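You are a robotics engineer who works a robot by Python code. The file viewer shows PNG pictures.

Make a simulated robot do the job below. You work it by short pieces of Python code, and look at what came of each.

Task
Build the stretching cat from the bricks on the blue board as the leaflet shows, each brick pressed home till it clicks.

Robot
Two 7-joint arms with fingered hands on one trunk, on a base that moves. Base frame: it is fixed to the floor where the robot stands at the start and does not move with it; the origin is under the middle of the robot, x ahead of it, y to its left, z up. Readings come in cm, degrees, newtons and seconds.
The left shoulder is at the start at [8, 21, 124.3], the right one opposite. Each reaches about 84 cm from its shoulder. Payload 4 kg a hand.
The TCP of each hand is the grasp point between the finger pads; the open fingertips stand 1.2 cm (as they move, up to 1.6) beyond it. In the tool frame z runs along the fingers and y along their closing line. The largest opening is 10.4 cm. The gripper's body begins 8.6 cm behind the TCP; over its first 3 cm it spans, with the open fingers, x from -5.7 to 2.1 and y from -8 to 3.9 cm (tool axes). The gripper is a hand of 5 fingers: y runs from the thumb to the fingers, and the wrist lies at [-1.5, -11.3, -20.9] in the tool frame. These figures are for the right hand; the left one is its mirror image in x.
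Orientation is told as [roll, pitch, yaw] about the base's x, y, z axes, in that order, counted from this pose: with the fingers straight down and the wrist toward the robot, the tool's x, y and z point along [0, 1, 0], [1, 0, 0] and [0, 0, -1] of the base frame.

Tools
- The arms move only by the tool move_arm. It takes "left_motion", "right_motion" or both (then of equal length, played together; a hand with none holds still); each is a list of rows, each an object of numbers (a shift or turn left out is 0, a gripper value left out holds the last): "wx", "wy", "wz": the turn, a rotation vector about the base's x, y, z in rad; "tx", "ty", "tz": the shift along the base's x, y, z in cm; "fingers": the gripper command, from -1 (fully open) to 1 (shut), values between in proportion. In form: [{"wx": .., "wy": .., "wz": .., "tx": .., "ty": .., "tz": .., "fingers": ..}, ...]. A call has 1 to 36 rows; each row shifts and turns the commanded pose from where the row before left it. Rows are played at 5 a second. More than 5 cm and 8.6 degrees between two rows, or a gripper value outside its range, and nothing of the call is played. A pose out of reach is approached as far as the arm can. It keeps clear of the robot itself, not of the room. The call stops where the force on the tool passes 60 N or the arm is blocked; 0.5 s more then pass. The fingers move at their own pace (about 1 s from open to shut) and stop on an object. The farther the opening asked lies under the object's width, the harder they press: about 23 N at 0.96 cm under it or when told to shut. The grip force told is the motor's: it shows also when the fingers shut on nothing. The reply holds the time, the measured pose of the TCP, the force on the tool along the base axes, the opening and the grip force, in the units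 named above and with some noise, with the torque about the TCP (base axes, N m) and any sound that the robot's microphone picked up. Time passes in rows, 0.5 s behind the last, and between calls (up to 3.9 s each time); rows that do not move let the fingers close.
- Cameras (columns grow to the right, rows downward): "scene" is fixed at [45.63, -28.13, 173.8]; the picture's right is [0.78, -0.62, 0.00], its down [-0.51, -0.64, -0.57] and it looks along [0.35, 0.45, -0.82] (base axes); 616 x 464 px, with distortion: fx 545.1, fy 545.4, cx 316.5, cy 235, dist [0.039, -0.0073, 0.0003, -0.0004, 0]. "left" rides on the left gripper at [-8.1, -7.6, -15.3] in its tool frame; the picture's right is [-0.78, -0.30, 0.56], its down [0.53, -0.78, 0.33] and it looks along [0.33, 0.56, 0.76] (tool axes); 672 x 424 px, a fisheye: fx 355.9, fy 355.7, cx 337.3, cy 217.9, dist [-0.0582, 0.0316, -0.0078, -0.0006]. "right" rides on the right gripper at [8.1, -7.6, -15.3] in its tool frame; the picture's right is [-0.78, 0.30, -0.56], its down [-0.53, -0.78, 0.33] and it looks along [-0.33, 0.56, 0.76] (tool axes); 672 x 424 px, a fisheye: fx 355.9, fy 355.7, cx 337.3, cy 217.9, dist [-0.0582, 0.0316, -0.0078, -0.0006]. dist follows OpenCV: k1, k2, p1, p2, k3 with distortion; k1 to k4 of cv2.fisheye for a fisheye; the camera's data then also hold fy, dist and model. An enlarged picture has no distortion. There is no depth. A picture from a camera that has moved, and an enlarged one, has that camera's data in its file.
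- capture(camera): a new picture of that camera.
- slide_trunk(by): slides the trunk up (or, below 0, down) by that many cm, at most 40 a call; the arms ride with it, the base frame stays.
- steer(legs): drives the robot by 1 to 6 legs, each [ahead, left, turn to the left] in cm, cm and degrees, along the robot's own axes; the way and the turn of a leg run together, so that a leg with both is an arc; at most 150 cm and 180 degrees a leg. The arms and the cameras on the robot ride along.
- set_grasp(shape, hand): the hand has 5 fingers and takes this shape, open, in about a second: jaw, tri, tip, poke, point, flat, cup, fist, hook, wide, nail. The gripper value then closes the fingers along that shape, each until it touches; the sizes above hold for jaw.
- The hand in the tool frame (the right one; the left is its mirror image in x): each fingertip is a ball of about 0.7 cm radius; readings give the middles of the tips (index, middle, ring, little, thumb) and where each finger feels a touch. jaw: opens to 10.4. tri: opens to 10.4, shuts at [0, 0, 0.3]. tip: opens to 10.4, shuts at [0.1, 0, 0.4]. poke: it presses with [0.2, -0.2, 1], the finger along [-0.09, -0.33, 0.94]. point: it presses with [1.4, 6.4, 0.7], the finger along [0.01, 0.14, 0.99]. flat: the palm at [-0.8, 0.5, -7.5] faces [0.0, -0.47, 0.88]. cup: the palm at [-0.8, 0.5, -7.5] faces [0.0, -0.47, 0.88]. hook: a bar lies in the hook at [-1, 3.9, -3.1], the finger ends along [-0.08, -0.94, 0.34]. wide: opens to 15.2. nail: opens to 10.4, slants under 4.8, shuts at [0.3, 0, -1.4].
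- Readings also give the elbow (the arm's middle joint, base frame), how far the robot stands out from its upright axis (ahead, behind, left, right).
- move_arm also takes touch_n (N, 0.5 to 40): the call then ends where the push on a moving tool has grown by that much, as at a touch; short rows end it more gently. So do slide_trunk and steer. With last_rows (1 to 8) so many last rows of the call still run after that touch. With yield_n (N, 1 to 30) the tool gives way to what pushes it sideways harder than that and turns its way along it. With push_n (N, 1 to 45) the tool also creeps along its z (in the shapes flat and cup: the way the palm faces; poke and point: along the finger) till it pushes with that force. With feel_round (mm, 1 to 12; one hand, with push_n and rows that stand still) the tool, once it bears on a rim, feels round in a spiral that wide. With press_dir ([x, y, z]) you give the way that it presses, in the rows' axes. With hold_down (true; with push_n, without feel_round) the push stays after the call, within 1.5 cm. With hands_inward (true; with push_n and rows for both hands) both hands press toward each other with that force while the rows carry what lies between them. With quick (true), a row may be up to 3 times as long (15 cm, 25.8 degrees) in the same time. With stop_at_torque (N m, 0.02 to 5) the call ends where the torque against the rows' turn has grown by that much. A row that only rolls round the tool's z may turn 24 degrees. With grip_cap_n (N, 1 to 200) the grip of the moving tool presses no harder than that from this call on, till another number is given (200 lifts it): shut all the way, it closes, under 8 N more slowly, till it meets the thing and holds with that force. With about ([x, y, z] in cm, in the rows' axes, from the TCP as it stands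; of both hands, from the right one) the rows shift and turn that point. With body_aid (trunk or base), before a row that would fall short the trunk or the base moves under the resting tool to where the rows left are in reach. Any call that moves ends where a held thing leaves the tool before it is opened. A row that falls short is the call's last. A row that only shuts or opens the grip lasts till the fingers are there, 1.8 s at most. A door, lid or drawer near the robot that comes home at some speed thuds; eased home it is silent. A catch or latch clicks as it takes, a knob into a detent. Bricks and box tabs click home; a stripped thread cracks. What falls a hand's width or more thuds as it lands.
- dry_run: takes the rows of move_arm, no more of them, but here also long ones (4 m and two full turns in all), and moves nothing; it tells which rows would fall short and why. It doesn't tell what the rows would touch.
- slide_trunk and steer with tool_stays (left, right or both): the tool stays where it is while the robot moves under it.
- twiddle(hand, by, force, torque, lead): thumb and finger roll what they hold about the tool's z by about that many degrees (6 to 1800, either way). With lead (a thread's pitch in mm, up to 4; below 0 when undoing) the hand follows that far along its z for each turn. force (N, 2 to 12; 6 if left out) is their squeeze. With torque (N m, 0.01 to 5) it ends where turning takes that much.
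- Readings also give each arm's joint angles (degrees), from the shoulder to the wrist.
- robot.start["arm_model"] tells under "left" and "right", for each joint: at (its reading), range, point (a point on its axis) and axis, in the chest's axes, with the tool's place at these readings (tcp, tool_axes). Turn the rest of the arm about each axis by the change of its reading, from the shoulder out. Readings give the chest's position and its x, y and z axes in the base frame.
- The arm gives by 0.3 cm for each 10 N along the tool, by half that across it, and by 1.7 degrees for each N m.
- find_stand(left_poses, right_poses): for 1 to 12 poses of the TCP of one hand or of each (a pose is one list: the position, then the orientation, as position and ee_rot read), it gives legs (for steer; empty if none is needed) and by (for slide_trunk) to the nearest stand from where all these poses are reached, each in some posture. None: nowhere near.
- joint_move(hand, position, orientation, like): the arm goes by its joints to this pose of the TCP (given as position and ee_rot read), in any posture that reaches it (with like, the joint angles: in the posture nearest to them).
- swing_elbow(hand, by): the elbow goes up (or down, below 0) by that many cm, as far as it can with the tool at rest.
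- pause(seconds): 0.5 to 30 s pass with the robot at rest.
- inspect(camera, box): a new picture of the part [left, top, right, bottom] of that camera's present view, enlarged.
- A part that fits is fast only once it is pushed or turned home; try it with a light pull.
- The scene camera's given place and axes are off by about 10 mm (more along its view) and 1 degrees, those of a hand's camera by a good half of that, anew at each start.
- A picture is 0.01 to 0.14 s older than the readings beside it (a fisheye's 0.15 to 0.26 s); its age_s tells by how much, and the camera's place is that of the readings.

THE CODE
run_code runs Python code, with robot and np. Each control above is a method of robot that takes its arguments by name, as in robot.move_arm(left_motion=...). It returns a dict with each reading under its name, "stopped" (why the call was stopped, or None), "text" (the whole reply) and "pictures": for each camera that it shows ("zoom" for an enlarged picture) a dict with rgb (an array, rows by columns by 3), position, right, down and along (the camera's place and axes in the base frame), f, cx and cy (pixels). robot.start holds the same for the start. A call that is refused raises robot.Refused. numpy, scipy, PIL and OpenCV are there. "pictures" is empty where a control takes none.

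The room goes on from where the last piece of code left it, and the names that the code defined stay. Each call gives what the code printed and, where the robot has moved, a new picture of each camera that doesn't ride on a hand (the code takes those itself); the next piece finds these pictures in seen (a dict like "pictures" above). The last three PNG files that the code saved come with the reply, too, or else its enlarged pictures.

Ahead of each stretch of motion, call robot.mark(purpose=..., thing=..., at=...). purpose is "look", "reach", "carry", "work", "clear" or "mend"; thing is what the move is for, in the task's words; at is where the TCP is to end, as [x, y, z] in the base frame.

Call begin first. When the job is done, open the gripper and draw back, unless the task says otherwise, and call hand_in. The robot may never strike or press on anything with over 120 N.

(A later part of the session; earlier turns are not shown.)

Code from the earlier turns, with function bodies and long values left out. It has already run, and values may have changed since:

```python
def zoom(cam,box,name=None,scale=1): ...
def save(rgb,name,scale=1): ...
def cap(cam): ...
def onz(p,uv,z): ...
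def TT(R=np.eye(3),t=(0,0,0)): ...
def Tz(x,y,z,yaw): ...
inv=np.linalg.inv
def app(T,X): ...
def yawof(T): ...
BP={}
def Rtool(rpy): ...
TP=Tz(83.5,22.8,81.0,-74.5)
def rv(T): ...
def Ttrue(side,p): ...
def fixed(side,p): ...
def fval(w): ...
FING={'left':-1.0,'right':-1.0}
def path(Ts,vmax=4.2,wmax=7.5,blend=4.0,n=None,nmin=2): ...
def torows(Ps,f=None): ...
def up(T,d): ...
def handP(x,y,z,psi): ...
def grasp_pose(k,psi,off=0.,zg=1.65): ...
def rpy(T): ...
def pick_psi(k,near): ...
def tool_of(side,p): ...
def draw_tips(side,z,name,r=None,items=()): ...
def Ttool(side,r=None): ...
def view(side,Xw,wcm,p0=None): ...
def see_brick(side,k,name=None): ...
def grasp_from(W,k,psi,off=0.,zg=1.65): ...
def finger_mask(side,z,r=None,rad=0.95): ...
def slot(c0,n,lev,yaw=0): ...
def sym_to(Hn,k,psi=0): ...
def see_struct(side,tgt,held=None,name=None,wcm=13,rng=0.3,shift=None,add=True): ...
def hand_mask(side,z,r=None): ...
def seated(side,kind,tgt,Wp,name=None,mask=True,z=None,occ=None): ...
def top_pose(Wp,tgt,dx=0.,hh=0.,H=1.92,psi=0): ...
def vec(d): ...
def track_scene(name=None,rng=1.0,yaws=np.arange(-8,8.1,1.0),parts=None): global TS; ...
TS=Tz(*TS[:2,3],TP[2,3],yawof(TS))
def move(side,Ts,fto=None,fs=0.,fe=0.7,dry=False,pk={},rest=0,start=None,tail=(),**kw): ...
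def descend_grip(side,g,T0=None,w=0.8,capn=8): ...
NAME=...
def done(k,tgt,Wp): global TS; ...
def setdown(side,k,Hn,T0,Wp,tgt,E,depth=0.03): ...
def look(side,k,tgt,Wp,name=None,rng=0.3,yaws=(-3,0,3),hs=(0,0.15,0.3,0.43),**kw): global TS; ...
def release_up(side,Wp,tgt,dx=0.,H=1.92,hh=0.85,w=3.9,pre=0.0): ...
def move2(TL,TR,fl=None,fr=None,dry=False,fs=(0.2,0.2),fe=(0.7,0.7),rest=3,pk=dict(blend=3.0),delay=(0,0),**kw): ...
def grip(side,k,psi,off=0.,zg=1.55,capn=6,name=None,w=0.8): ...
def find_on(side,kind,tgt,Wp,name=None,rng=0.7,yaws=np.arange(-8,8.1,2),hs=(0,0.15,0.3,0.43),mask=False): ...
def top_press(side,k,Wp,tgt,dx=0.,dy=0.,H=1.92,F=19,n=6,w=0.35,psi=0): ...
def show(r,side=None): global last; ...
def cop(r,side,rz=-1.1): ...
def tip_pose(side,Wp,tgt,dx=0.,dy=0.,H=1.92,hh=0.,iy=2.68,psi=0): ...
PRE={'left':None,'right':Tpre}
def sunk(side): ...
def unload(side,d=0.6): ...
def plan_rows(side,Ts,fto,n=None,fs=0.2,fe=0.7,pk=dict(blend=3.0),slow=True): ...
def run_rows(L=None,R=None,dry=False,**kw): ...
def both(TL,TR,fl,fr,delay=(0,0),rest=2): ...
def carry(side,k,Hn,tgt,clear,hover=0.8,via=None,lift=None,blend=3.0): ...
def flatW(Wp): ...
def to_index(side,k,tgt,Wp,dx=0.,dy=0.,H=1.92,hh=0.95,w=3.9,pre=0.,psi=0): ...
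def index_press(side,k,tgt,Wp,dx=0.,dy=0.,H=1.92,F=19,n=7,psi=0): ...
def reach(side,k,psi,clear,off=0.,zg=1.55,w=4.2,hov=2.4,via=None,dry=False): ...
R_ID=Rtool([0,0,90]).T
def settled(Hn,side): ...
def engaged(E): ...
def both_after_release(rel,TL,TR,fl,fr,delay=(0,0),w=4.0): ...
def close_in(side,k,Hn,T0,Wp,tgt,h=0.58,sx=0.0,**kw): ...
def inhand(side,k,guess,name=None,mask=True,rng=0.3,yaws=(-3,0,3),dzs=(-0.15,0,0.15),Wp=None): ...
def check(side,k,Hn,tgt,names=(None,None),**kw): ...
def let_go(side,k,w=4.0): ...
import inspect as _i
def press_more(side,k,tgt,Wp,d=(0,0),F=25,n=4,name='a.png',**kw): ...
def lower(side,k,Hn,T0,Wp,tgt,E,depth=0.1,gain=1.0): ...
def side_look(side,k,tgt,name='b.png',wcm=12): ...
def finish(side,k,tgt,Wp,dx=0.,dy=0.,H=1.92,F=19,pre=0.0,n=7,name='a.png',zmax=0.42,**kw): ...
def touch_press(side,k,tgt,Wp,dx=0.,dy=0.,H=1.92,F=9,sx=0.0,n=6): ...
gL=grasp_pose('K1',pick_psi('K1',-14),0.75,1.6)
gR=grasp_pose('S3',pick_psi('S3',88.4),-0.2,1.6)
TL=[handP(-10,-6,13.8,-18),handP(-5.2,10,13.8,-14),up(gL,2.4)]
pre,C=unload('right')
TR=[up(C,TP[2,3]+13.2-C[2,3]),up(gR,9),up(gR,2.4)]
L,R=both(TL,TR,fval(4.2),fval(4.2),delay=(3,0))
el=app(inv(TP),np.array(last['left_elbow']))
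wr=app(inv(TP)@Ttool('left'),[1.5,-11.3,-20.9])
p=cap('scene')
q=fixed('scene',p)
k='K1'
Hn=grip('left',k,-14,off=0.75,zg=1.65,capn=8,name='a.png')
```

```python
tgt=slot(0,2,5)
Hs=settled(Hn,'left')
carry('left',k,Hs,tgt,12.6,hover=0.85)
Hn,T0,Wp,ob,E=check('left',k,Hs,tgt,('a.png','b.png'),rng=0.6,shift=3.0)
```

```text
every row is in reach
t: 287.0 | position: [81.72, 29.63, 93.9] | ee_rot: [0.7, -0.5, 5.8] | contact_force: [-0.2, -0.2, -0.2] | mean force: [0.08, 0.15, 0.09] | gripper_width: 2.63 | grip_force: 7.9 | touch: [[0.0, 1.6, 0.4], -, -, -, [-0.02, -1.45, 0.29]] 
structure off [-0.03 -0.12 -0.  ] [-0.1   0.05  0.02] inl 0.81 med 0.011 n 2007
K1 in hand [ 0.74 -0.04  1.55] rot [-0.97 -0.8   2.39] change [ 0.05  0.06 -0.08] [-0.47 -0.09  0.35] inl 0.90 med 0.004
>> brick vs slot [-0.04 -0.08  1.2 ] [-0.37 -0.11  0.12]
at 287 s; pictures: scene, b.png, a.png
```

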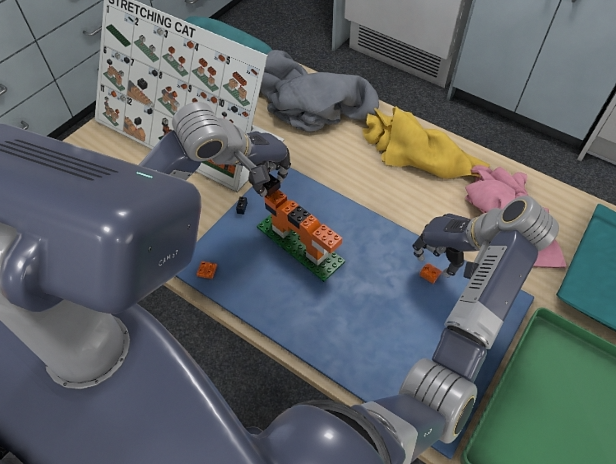

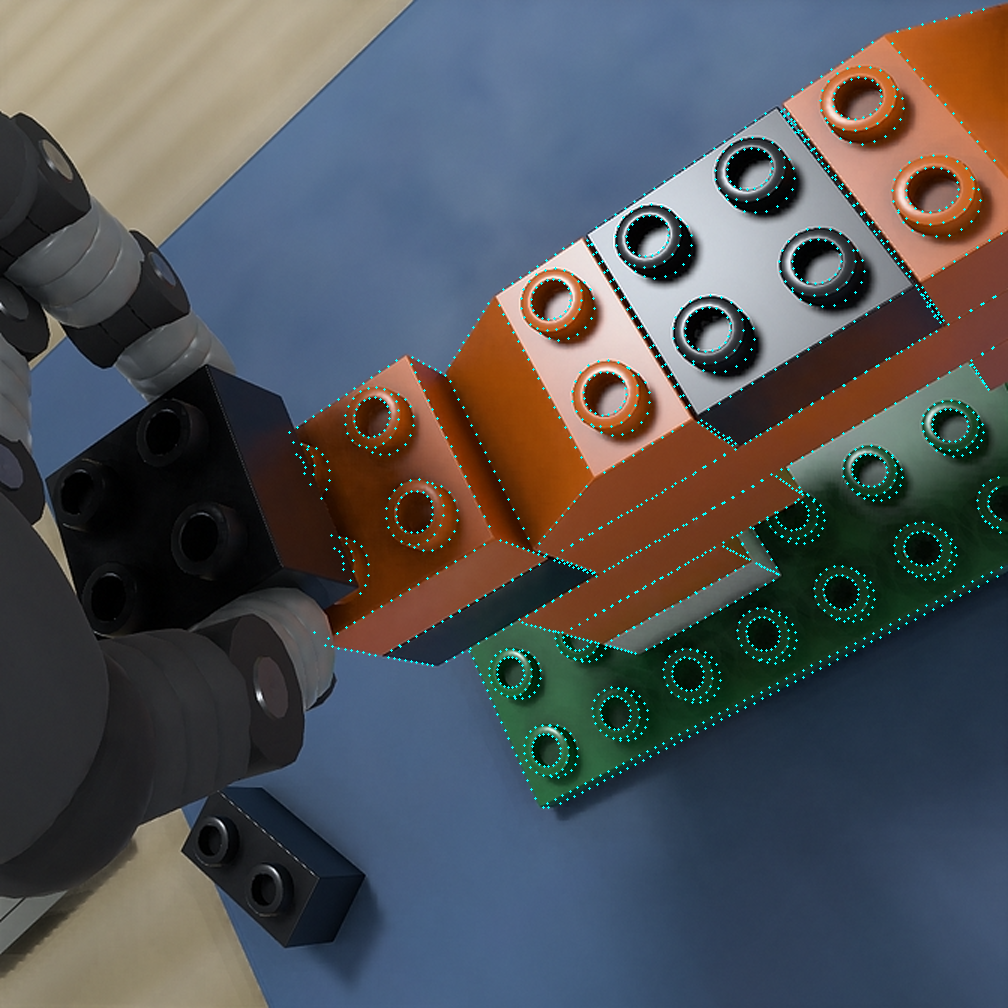

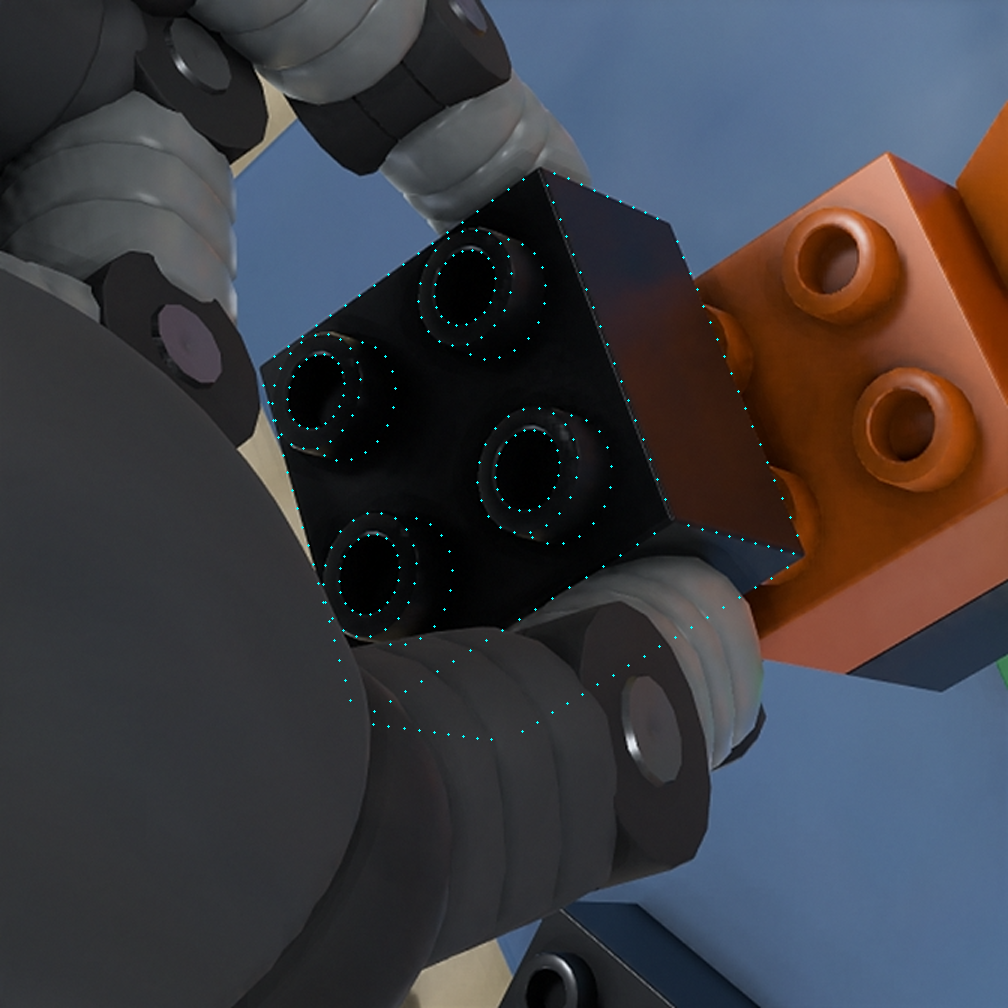

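```python
lower('left',k,Hn,T0,Wp,tgt,E,depth=0.1)
Wp,E=look('left',k,tgt,Wp,'a.png',shift=3.0);print(engaged(E),TS[:3,:3].T@np.array(last['left_contact_force']))
```

```text
t: 288.2 | position: [81.9, 29.58, 92.7] | ee_rot: [0.7, -0.7, 5.9] | contact_force: [-2.3, -0.2, 4.8] | gripper_width: 2.72 | grip_force: 7.9 | touch: [[-0.01, 1.65, 0.36], -, -, -, [0.12, -1.63, 0.26]] 
structure off [ 0.02  0.01 -0.12] [-0.15 -0.04  0.14] inl 0.82 med 0.011 n 1947
>> brick on slot [-0.03  0.01  0.27] [-0.21  1.64 -0.22] inl 0.88 med 0.004 [2.87 2.87 2.87 2.87]
   brick in tool [ 0.8  -0.09  1.44]
True [-0.13 -2.31  4.8 ]
at 288 s; pictures: scene, a.png
```

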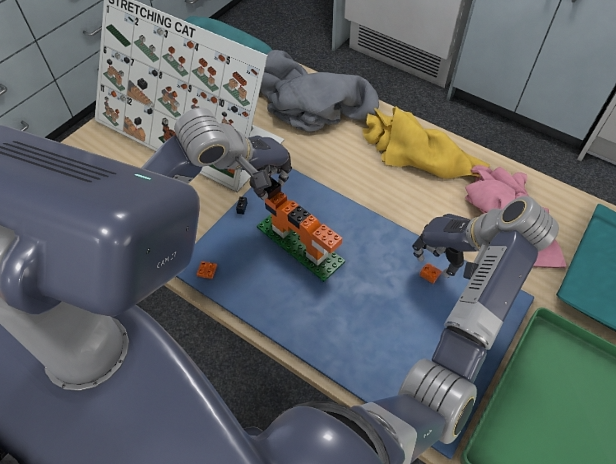

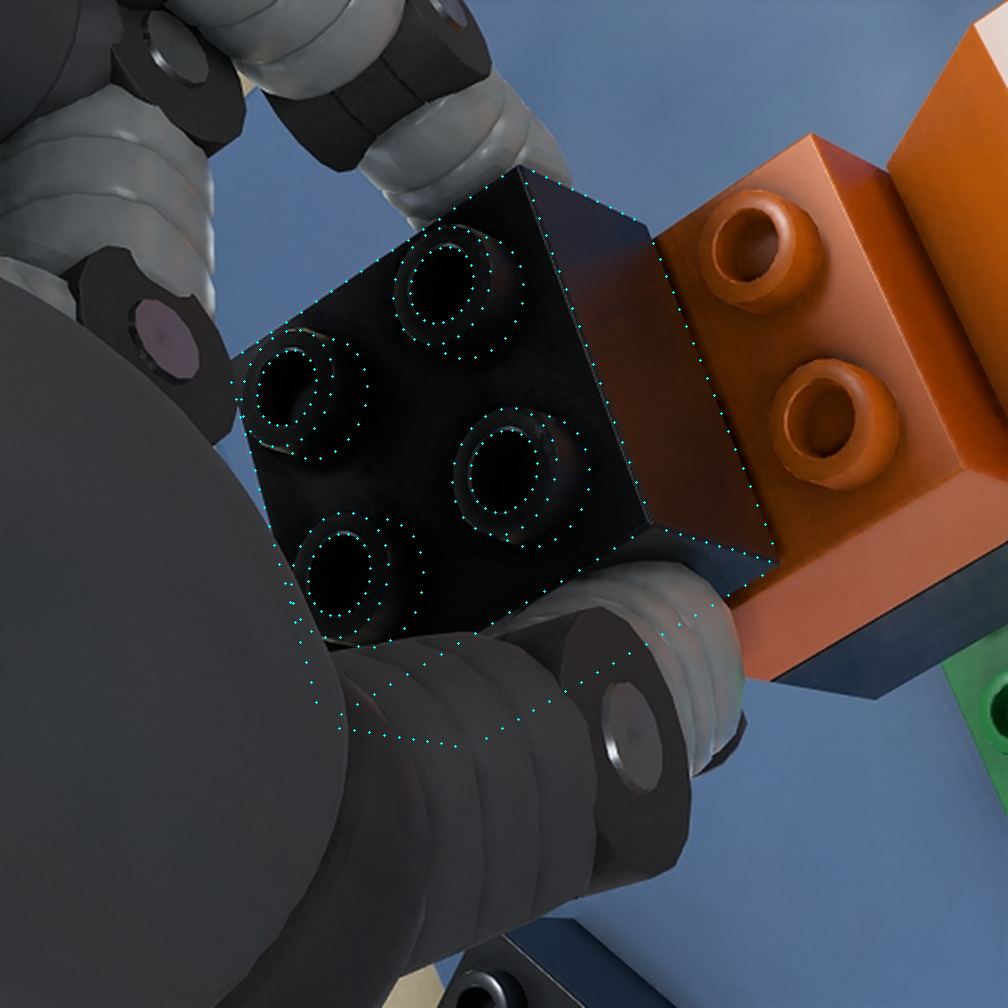

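```python
d1=Wp[:3,:3]@np.array([0.03,-0.05,0]);d1[2]=-0.2
r=show(robot.move_arm(left_motion=[vec(d1),{'tz':-0.22},{}]),'left');PRE['left']=None
print(TS[:3,:3].T@np.array(last['left_contact_force']))
Wp,E=look('left',k,tgt,Wp,'a.png',shift=3.0,rng=0.15,yaws=(0,),hs=(-0.15,0,0.15,0.3))
```

```text
t: 289.0 | position: [81.86, 29.6, 92.59] | ee_rot: [0.9, -0.7, 5.9] | contact_force: [-1.3, 1.0, 7.6] | gripper_width: 2.73 | grip_force: 8.0 | touch: [[0.0, 1.5, 0.3], -, -, -, [0.13, -1.63, 0.29]] | heard: click 
[-1.17 -1.15  7.6 ]
structure off [0.1  0.02 0.04] [-0.1  -0.17 -0.04] inl 0.82 med 0.010 n 1929
>> brick on slot [-0.02  0.   -0.01] [ 0.09  0.   -0.29] inl 0.89 med 0.003 [3.08 3.08 3.09 3.09]
   brick in tool [ 0.78 -0.11  1.42]
at 289 s; pictures: scene, a.png
```

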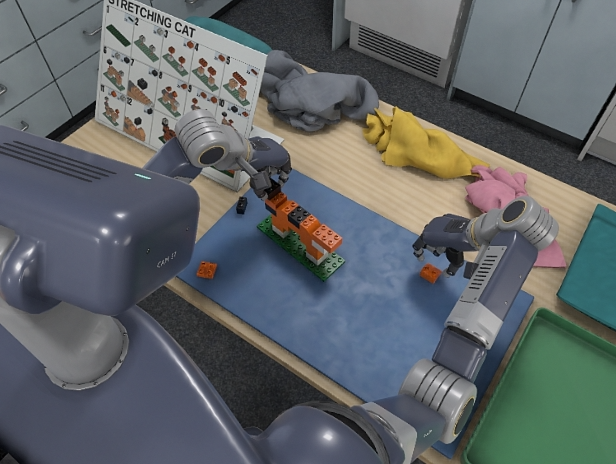

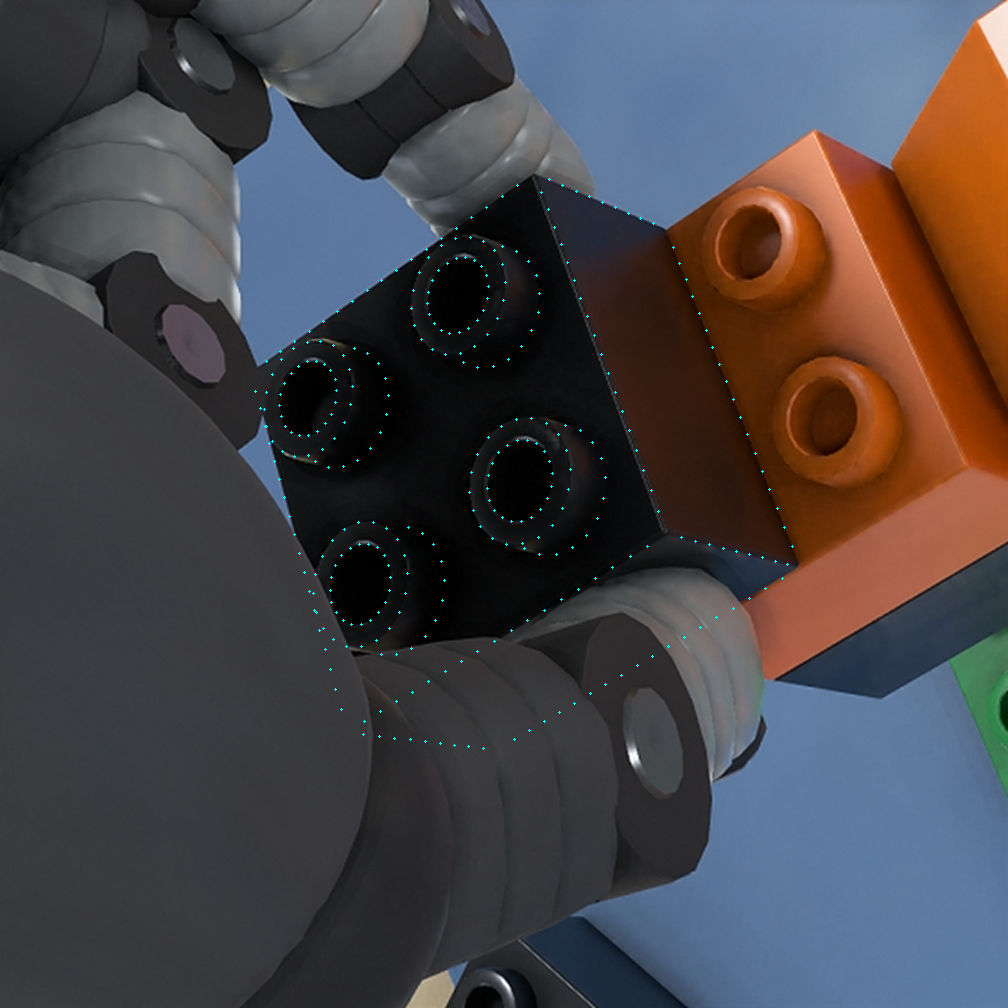

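```python
done(k,tgt,Wp)
let_go('left',k,w=4.2)
k='PL'
print(pick_psi(k,25))
r=reach('left',k,25.5,clear=15.0,zg=1.2,w=4.2,hov=2.2,via=[handP(-9.5,-9,14.5,8)],dry=True)
g=grasp_pose(k,pick_psi(k,25.5),0,1.2);pre,C=unload('left')
rows=plan_rows('left',[up(C,TP[2,3]+15.2-C[2,3]),handP(-9,-8,14.5,5),up(g,5),up(g,2.2)],fval(4.2))+[{}]*2
if run_rows(L=rows,dry=True):
    robot.mark(purpose='reach',thing=NAME[k],at=list(g[:3,3]))
    run_rows(L=rows)
    W,T0=see_brick('left',k,'a.png');track_scene('b.png')
    print(app(inv(TP),np.array(last['left_elbow'])))
```

```text
t: 291.3 | position: [82.0, 29.54, 92.7] | ee_rot: [0.7, -0.8, 5.9] | contact_force: [0.5, -0.1, 0.1] | mean force: [-0.21, 0.25, 0.21] | gripper_width: 4.28 | grip_force: 0.0 
25.540759721325983
left hand would fall short: row 6, 7 (row 6: the arm would meet the robot's body; short by 0.5 cm and 1.0 degrees; another posture of the arm reaches the last pose; with body_aid the robot looks for a place from which the rows are in reach)
left fingertips at the last pose, as now bent (base frame): [[66.6, 30.7, 83.4], [63.6, 29.3, 88.6], [62.3, 30.3, 89.4], [61.5, 31.1, 90.1], [62.3, 26.9, 83.5]]
every row is in reach
t: 294.4 | position: [64.56, 28.65, 83.92] | ee_rot: [-0.1, 0.0, 40.8] | contact_force: [-0.3, 0.3, 0.0] | mean force: [-0.26, 0.16, 0.26] | gripper_width: 4.29 | grip_force: 0.1 
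PL off [-0.13 -0.04  0.02] yaw -0.0 inl 0.97 med 0.004
plate moved [-0.1   0.01] 0.1 | from start [-0.16 -1.22] -7.2 inl 0.88
[-26.58 -47.56  10.64]
at 294 s; pictures: scene, a.png, b.png
```

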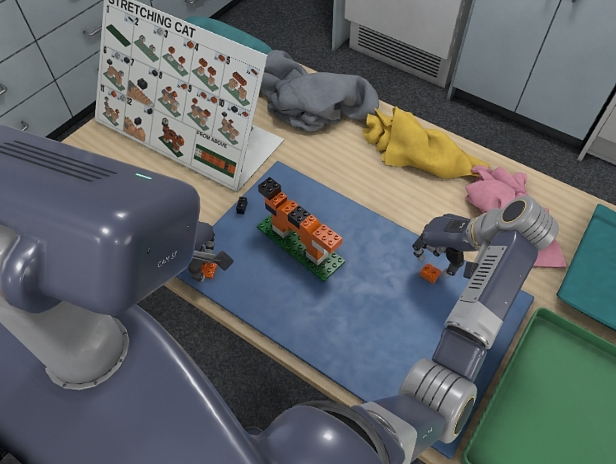

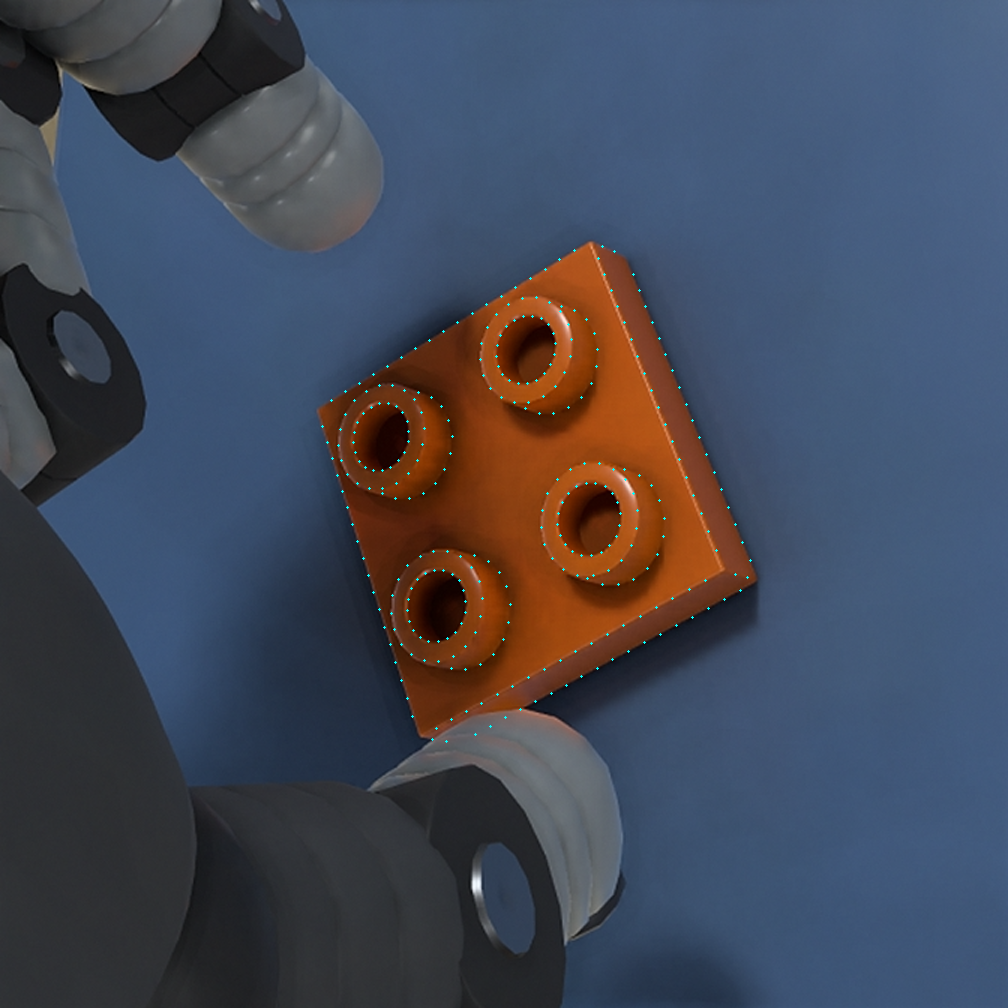

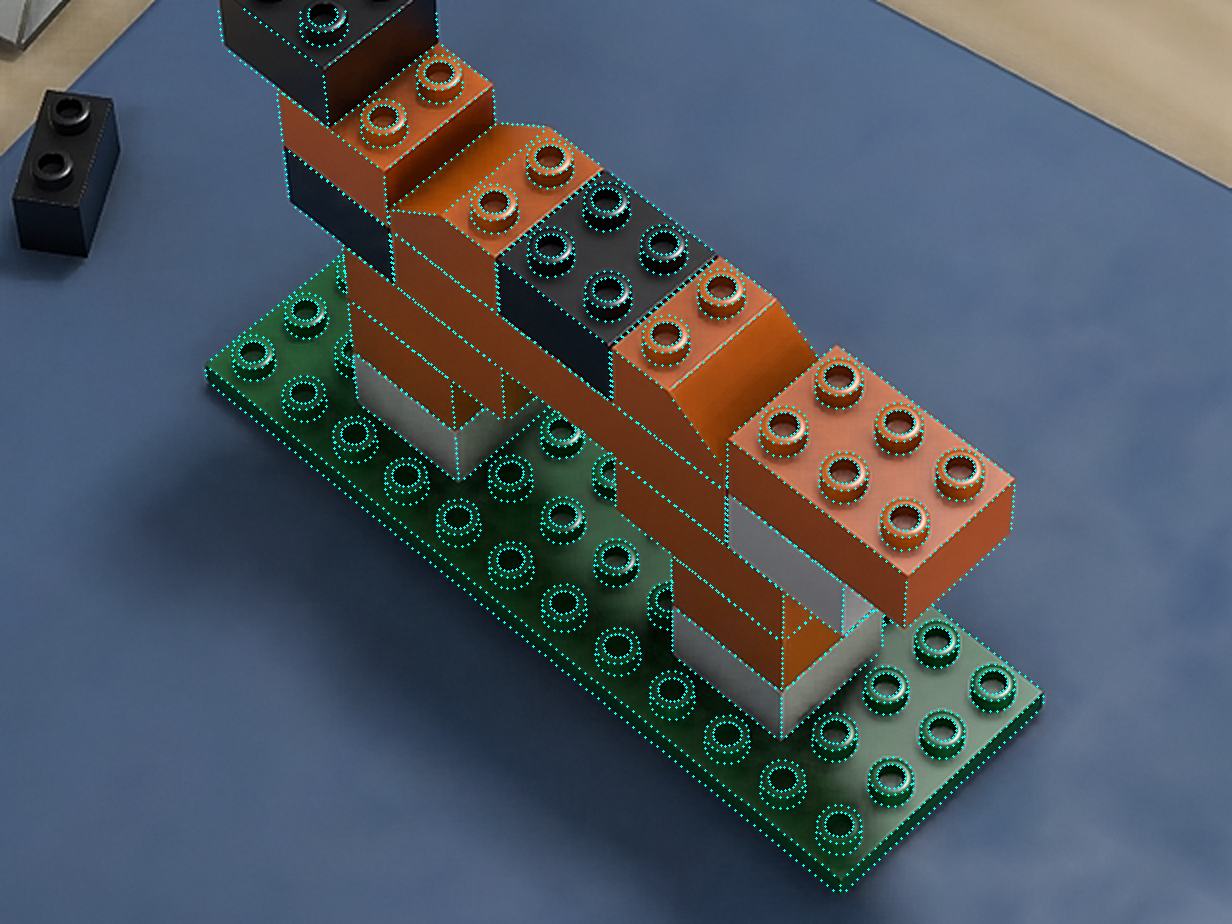

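```python
def zz(b,s=1.0):
    return zoom('scene',b)['rgb']
a=zz([206,108,258,160]);b=zz([96,92,162,150]);c=zz([152,118,242,180])
save(a,'a.png',2);save(b,'b.png',2);save(c,'c.png',2)
```

```text
at 294 s; pictures: a.png, b.png, c.png
```

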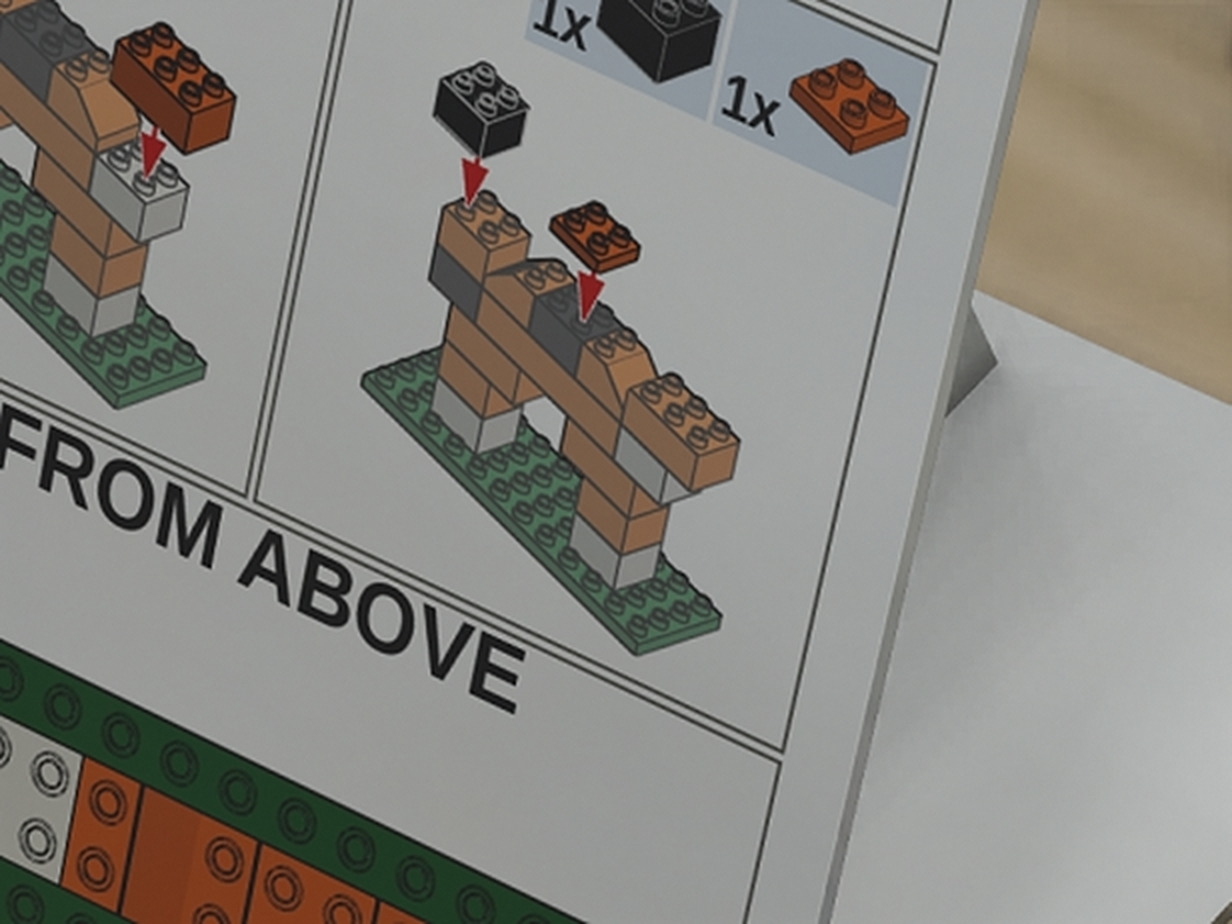

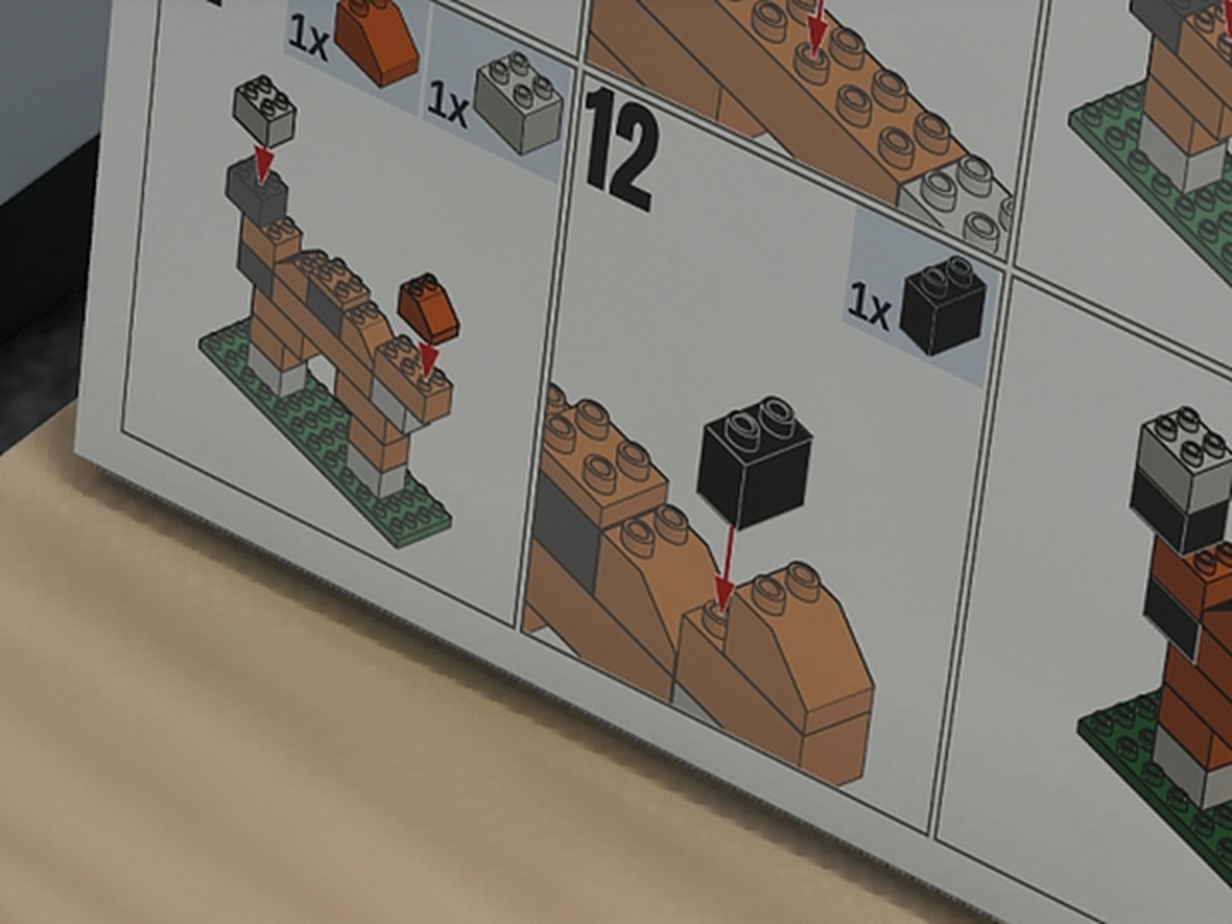

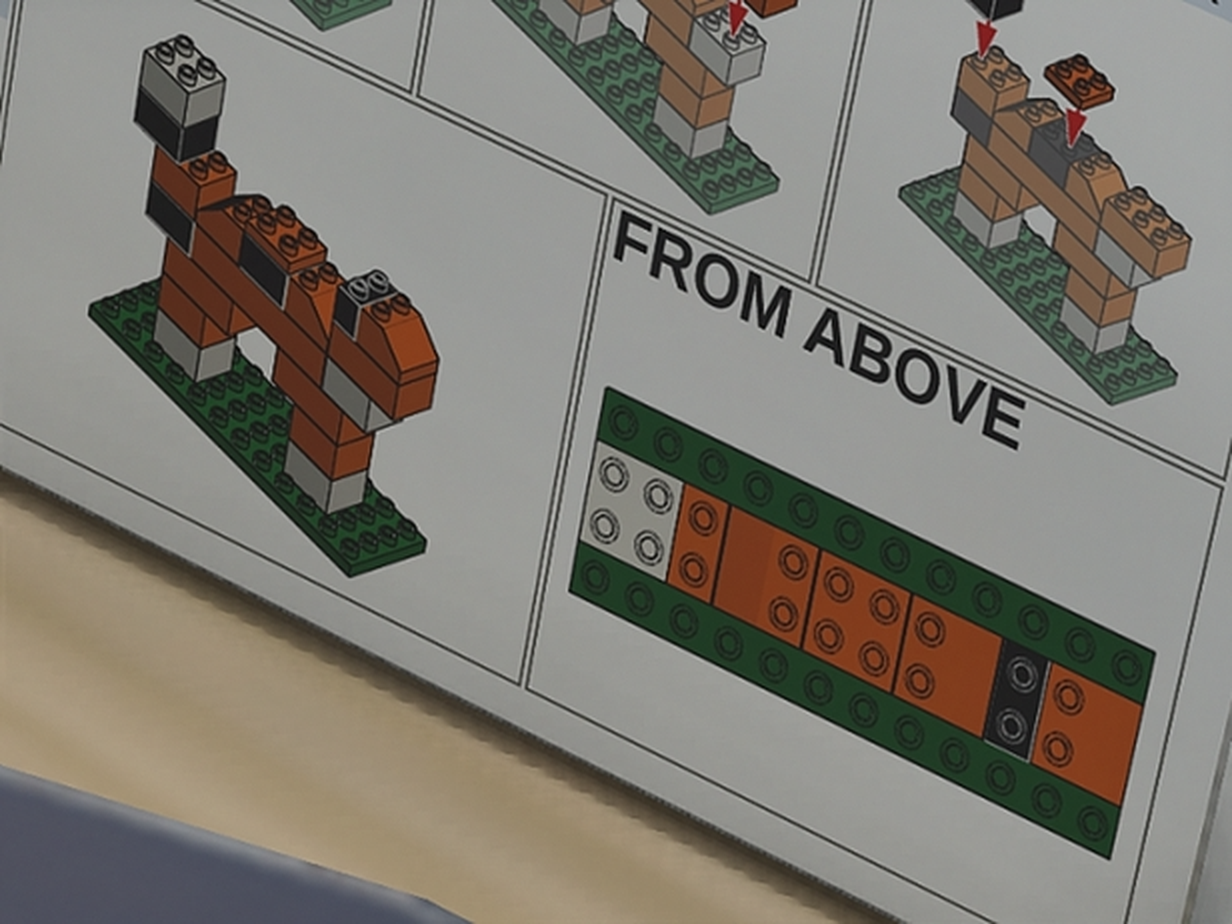

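```python
W,T0=see_brick('left',k);W=Tz(*W[:3,3],yawof(W))
rel=pick_psi(k,25.5)-yawof(BP[k]);g=W@Tz(0,0,0,rel)@TT(Rtool([0,0,90]),[0,0.08,1.3])
rows=torows(path([T0,g],vmax=1.5))
r=show(robot.move_arm(left_motion=rows,touch_n=3),'left')
Hn,T0,info=inhand('left',k,inv(Ttool('left'))@W,'a.png',rng=0.35)
print(np.array(last['left_fingertips']))
```

```text
PL off [-0.13 -0.04  0.02] yaw -0.1 inl 0.98 med 0.004
t: 295.7 | position: [64.53, 29.2, 82.24] | ee_rot: [0.0, -0.4, 40.8] | contact_force: [0.3, -0.5, 0.7] | gripper_width: 4.29 | grip_force: 0.0 
PL in hand [-0.08 -0.13  1.35] rot [0.36 0.41 0.13] change [-0.06  0.1  -0.15] [0.61 0.39 0.06] inl 0.97 med 0.003
[[ 0.03  2.72  0.42]
 [ 0.93 -0.45 -4.69]
 [ 2.47 -0.66 -5.55]
 [ 3.73 -0.79 -6.18]
 [ 0.05 -2.9   0.28]]
at 296 s; pictures: scene, a.png
```

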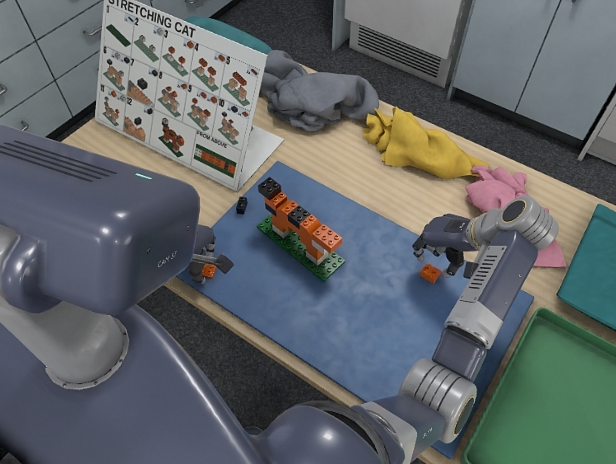

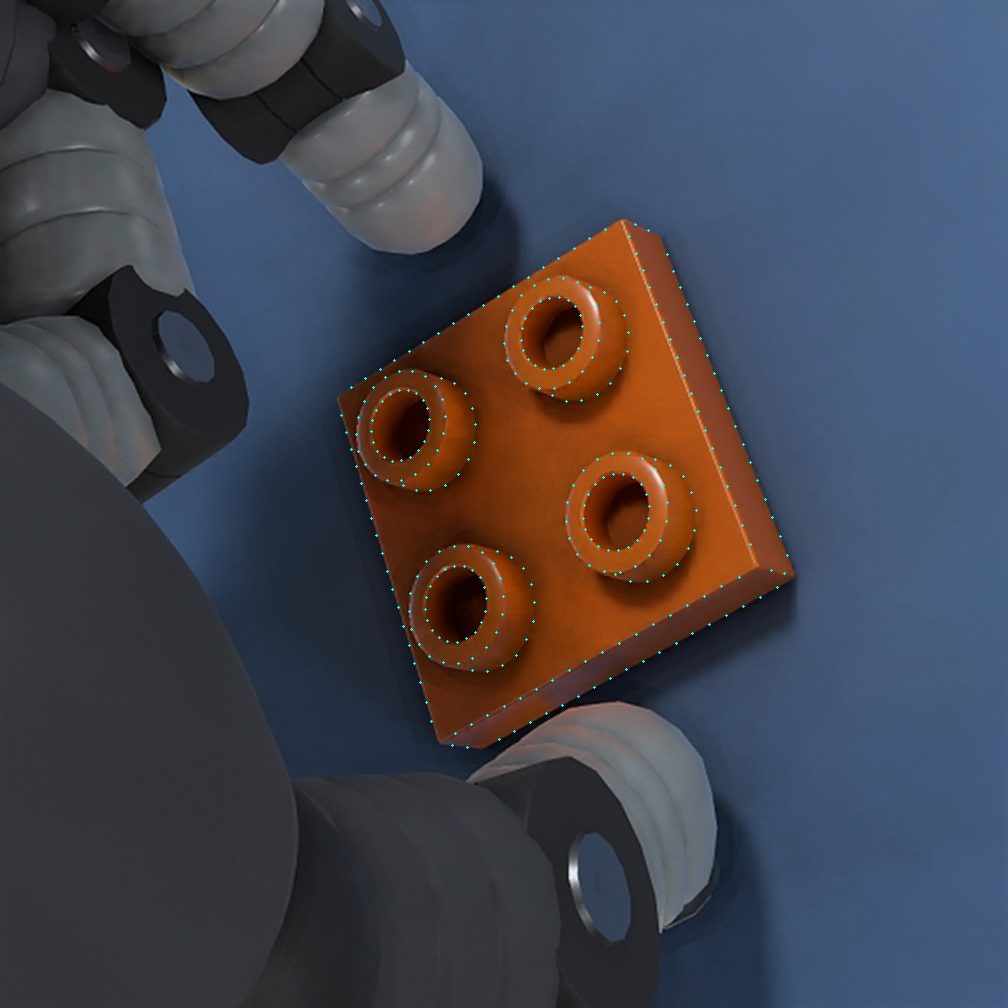

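```python
r=show(robot.move_arm(left_motion=[{'tz':-0.2},{'tz':-0.12},{},{'fingers':fval(0.8)}],grip_cap_n=5),'left');FING['left']=fval(0.8)
Hn,T0,info=inhand('left',k,inv(Ttool('left'))@W,'a.png',rng=0.35)
Hn=sym_to(Hn,k)
print(np.array(last['left_fingertips']))
```

```text
t: 297.0 | position: [64.55, 29.16, 82.21] | ee_rot: [-0.1, -0.8, 40.7] | contact_force: [1.8, 1.3, 4.8] | mean force: [0.01, 0.17, 4.62] | gripper_width: 1.93 | grip_force: 5.0 | touch: [[-0.18, 2.2, 1.21], -, -, -, [-0.05, -1.69, 0.66]] 
PL in hand [-0.13 -0.03  1.26] rot [-0.28  0.45  0.09] change [-0.01  0.26 -0.03] [0.44 0.37 0.1 ] inl 1.00 med 0.003
[[ 0.    2.06  0.46]
 [ 0.93 -0.45 -4.69]
 [ 2.47 -0.66 -5.55]
 [ 3.73 -0.79 -6.18]
 [ 0.05 -2.13  0.37]]
at 297 s; pictures: scene, a.png
```

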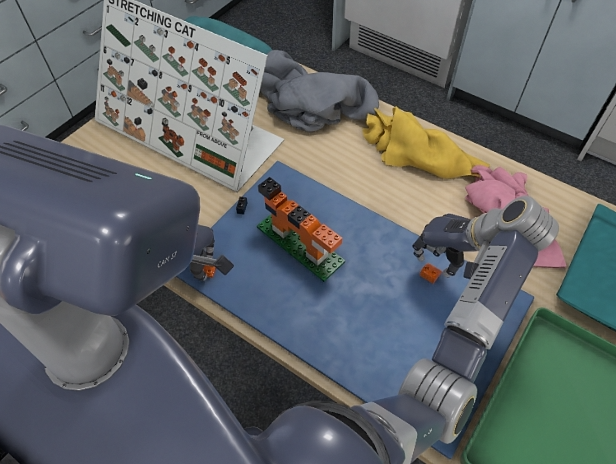

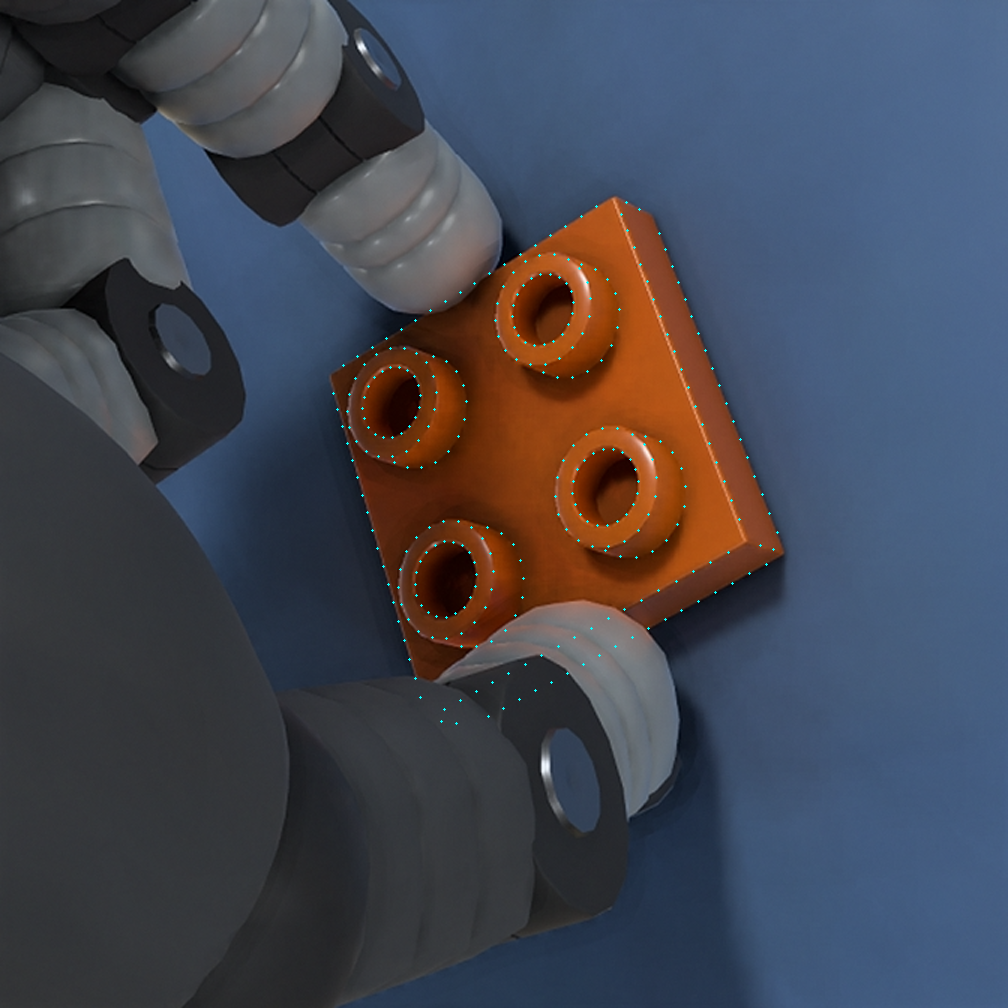

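```python
tgt=slot(5,2,5)
robot.mark(purpose='carry',thing=NAME[k],at=list((TS@tgt@inv(Hn))[:3,3]))
r=show(robot.move_arm(left_motion=[{'tz':0.4},{'tz':0.7},{'tz':0.7}]),'left')
Hn,T0,info=inhand('left',k,Hn,'a.png',rng=0.35,dzs=(-0.1,0,0.15,0.3,1.5))
print(np.array(last['left_fingertips']))
```

```text
t: 298.2 | position: [64.56, 29.01, 83.25] | ee_rot: [0.1, -0.3, 40.7] | contact_force: [0.6, -0.5, 0.5] | gripper_width: 1.08 | grip_force: 5.0 | stopped in row 3 (left hand): the held thing left the tool; the commanded pose is now the measured one | STOPPED stopped in row 3 (left hand): the held thing left the tool; the commanded pose is now the measured one
PL in hand [-0.07 -0.11  2.36] rot [-0.08  0.43  0.38] change [-0.06 -0.08 -1.1 ] [ 0.2  -0.01  0.29] inl 0.98 med 0.003
[[-0.07  1.18  0.36]
 [ 0.87 -0.4  -4.73]
 [ 2.47 -0.66 -5.55]
 [ 3.6  -0.75 -6.23]
 [ 0.   -1.43  0.29]]
at 298 s; pictures: scene, a.png
```

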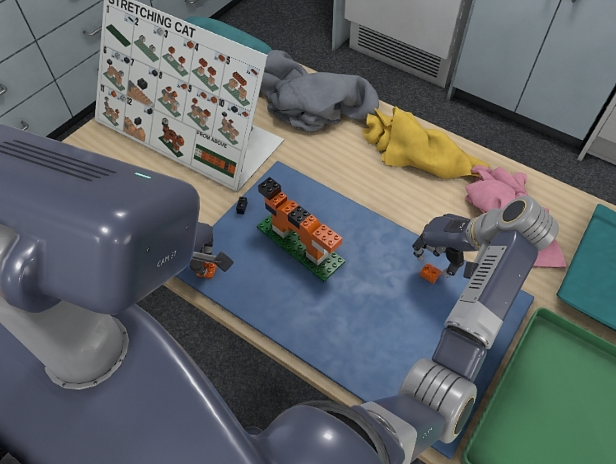

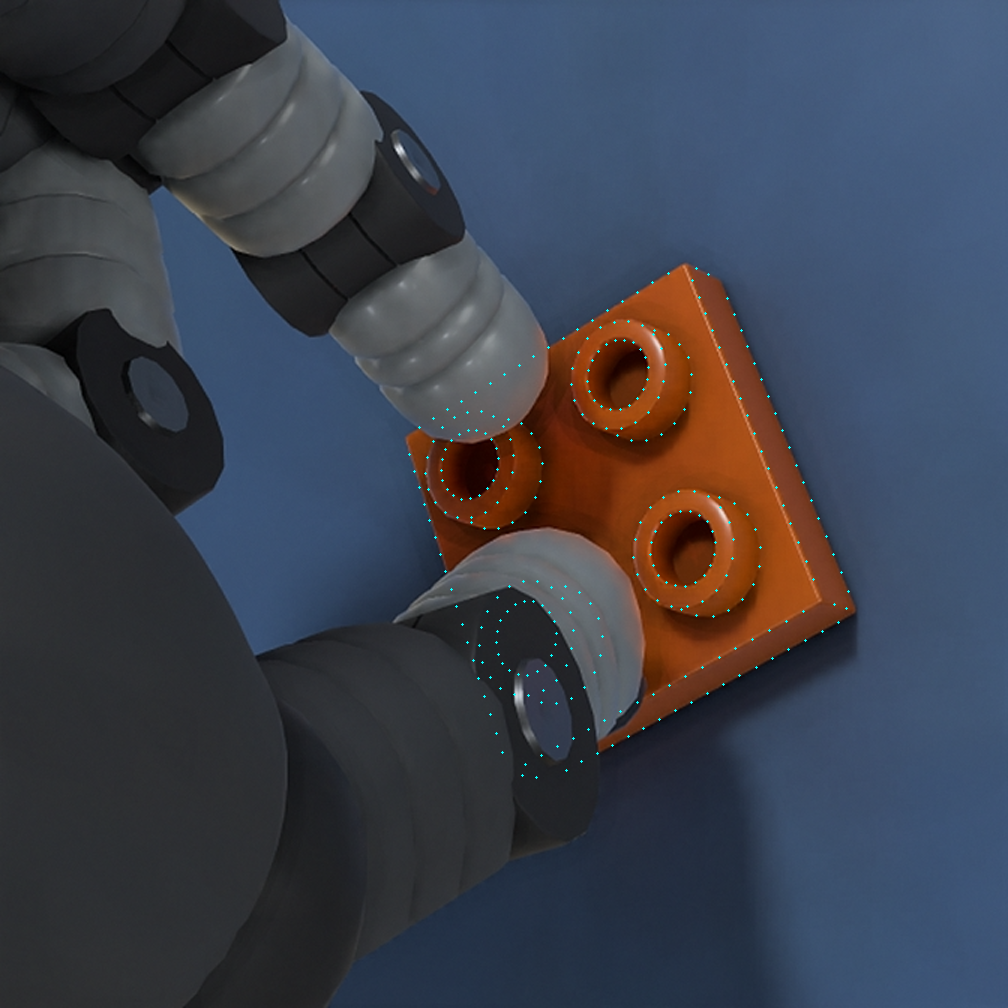

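```python
robot.mark(purpose='mend',thing=NAME[k],at=list(g[:3,3]))
r=show(robot.move_arm(left_motion=[{'tz':0.3,'fingers':fval(3.0)},{'tz':0.3,'fingers':fval(5.0)}]),'left')
r=show(robot.set_grasp(shape='nail',hand='left'),'left');print(np.array(last['left_fingertips']))
r=show(robot.move_arm(left_motion=[{'fingers':fval(4.3)}]),'left');FING['left']=fval(4.3);print(np.array(last['left_fingertips']))
W,T0=see_brick('left',k,'a.png');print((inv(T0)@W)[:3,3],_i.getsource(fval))
```

```text
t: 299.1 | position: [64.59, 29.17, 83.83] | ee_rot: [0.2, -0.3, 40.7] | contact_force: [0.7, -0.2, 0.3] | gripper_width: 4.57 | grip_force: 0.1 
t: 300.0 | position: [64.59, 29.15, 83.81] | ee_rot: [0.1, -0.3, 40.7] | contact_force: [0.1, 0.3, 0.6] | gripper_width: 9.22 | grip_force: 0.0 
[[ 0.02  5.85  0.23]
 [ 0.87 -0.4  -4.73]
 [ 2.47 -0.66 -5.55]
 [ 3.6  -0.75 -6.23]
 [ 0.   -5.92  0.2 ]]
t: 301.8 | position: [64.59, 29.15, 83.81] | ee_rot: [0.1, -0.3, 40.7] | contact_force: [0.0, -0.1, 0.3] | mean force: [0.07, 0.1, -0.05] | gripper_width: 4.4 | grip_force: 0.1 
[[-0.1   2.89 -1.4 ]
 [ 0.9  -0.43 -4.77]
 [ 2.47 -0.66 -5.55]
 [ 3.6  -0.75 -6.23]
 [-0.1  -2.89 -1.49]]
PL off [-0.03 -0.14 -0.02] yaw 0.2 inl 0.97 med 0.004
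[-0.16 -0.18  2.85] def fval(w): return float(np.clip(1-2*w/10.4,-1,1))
at 302 s; pictures: scene, a.png
```

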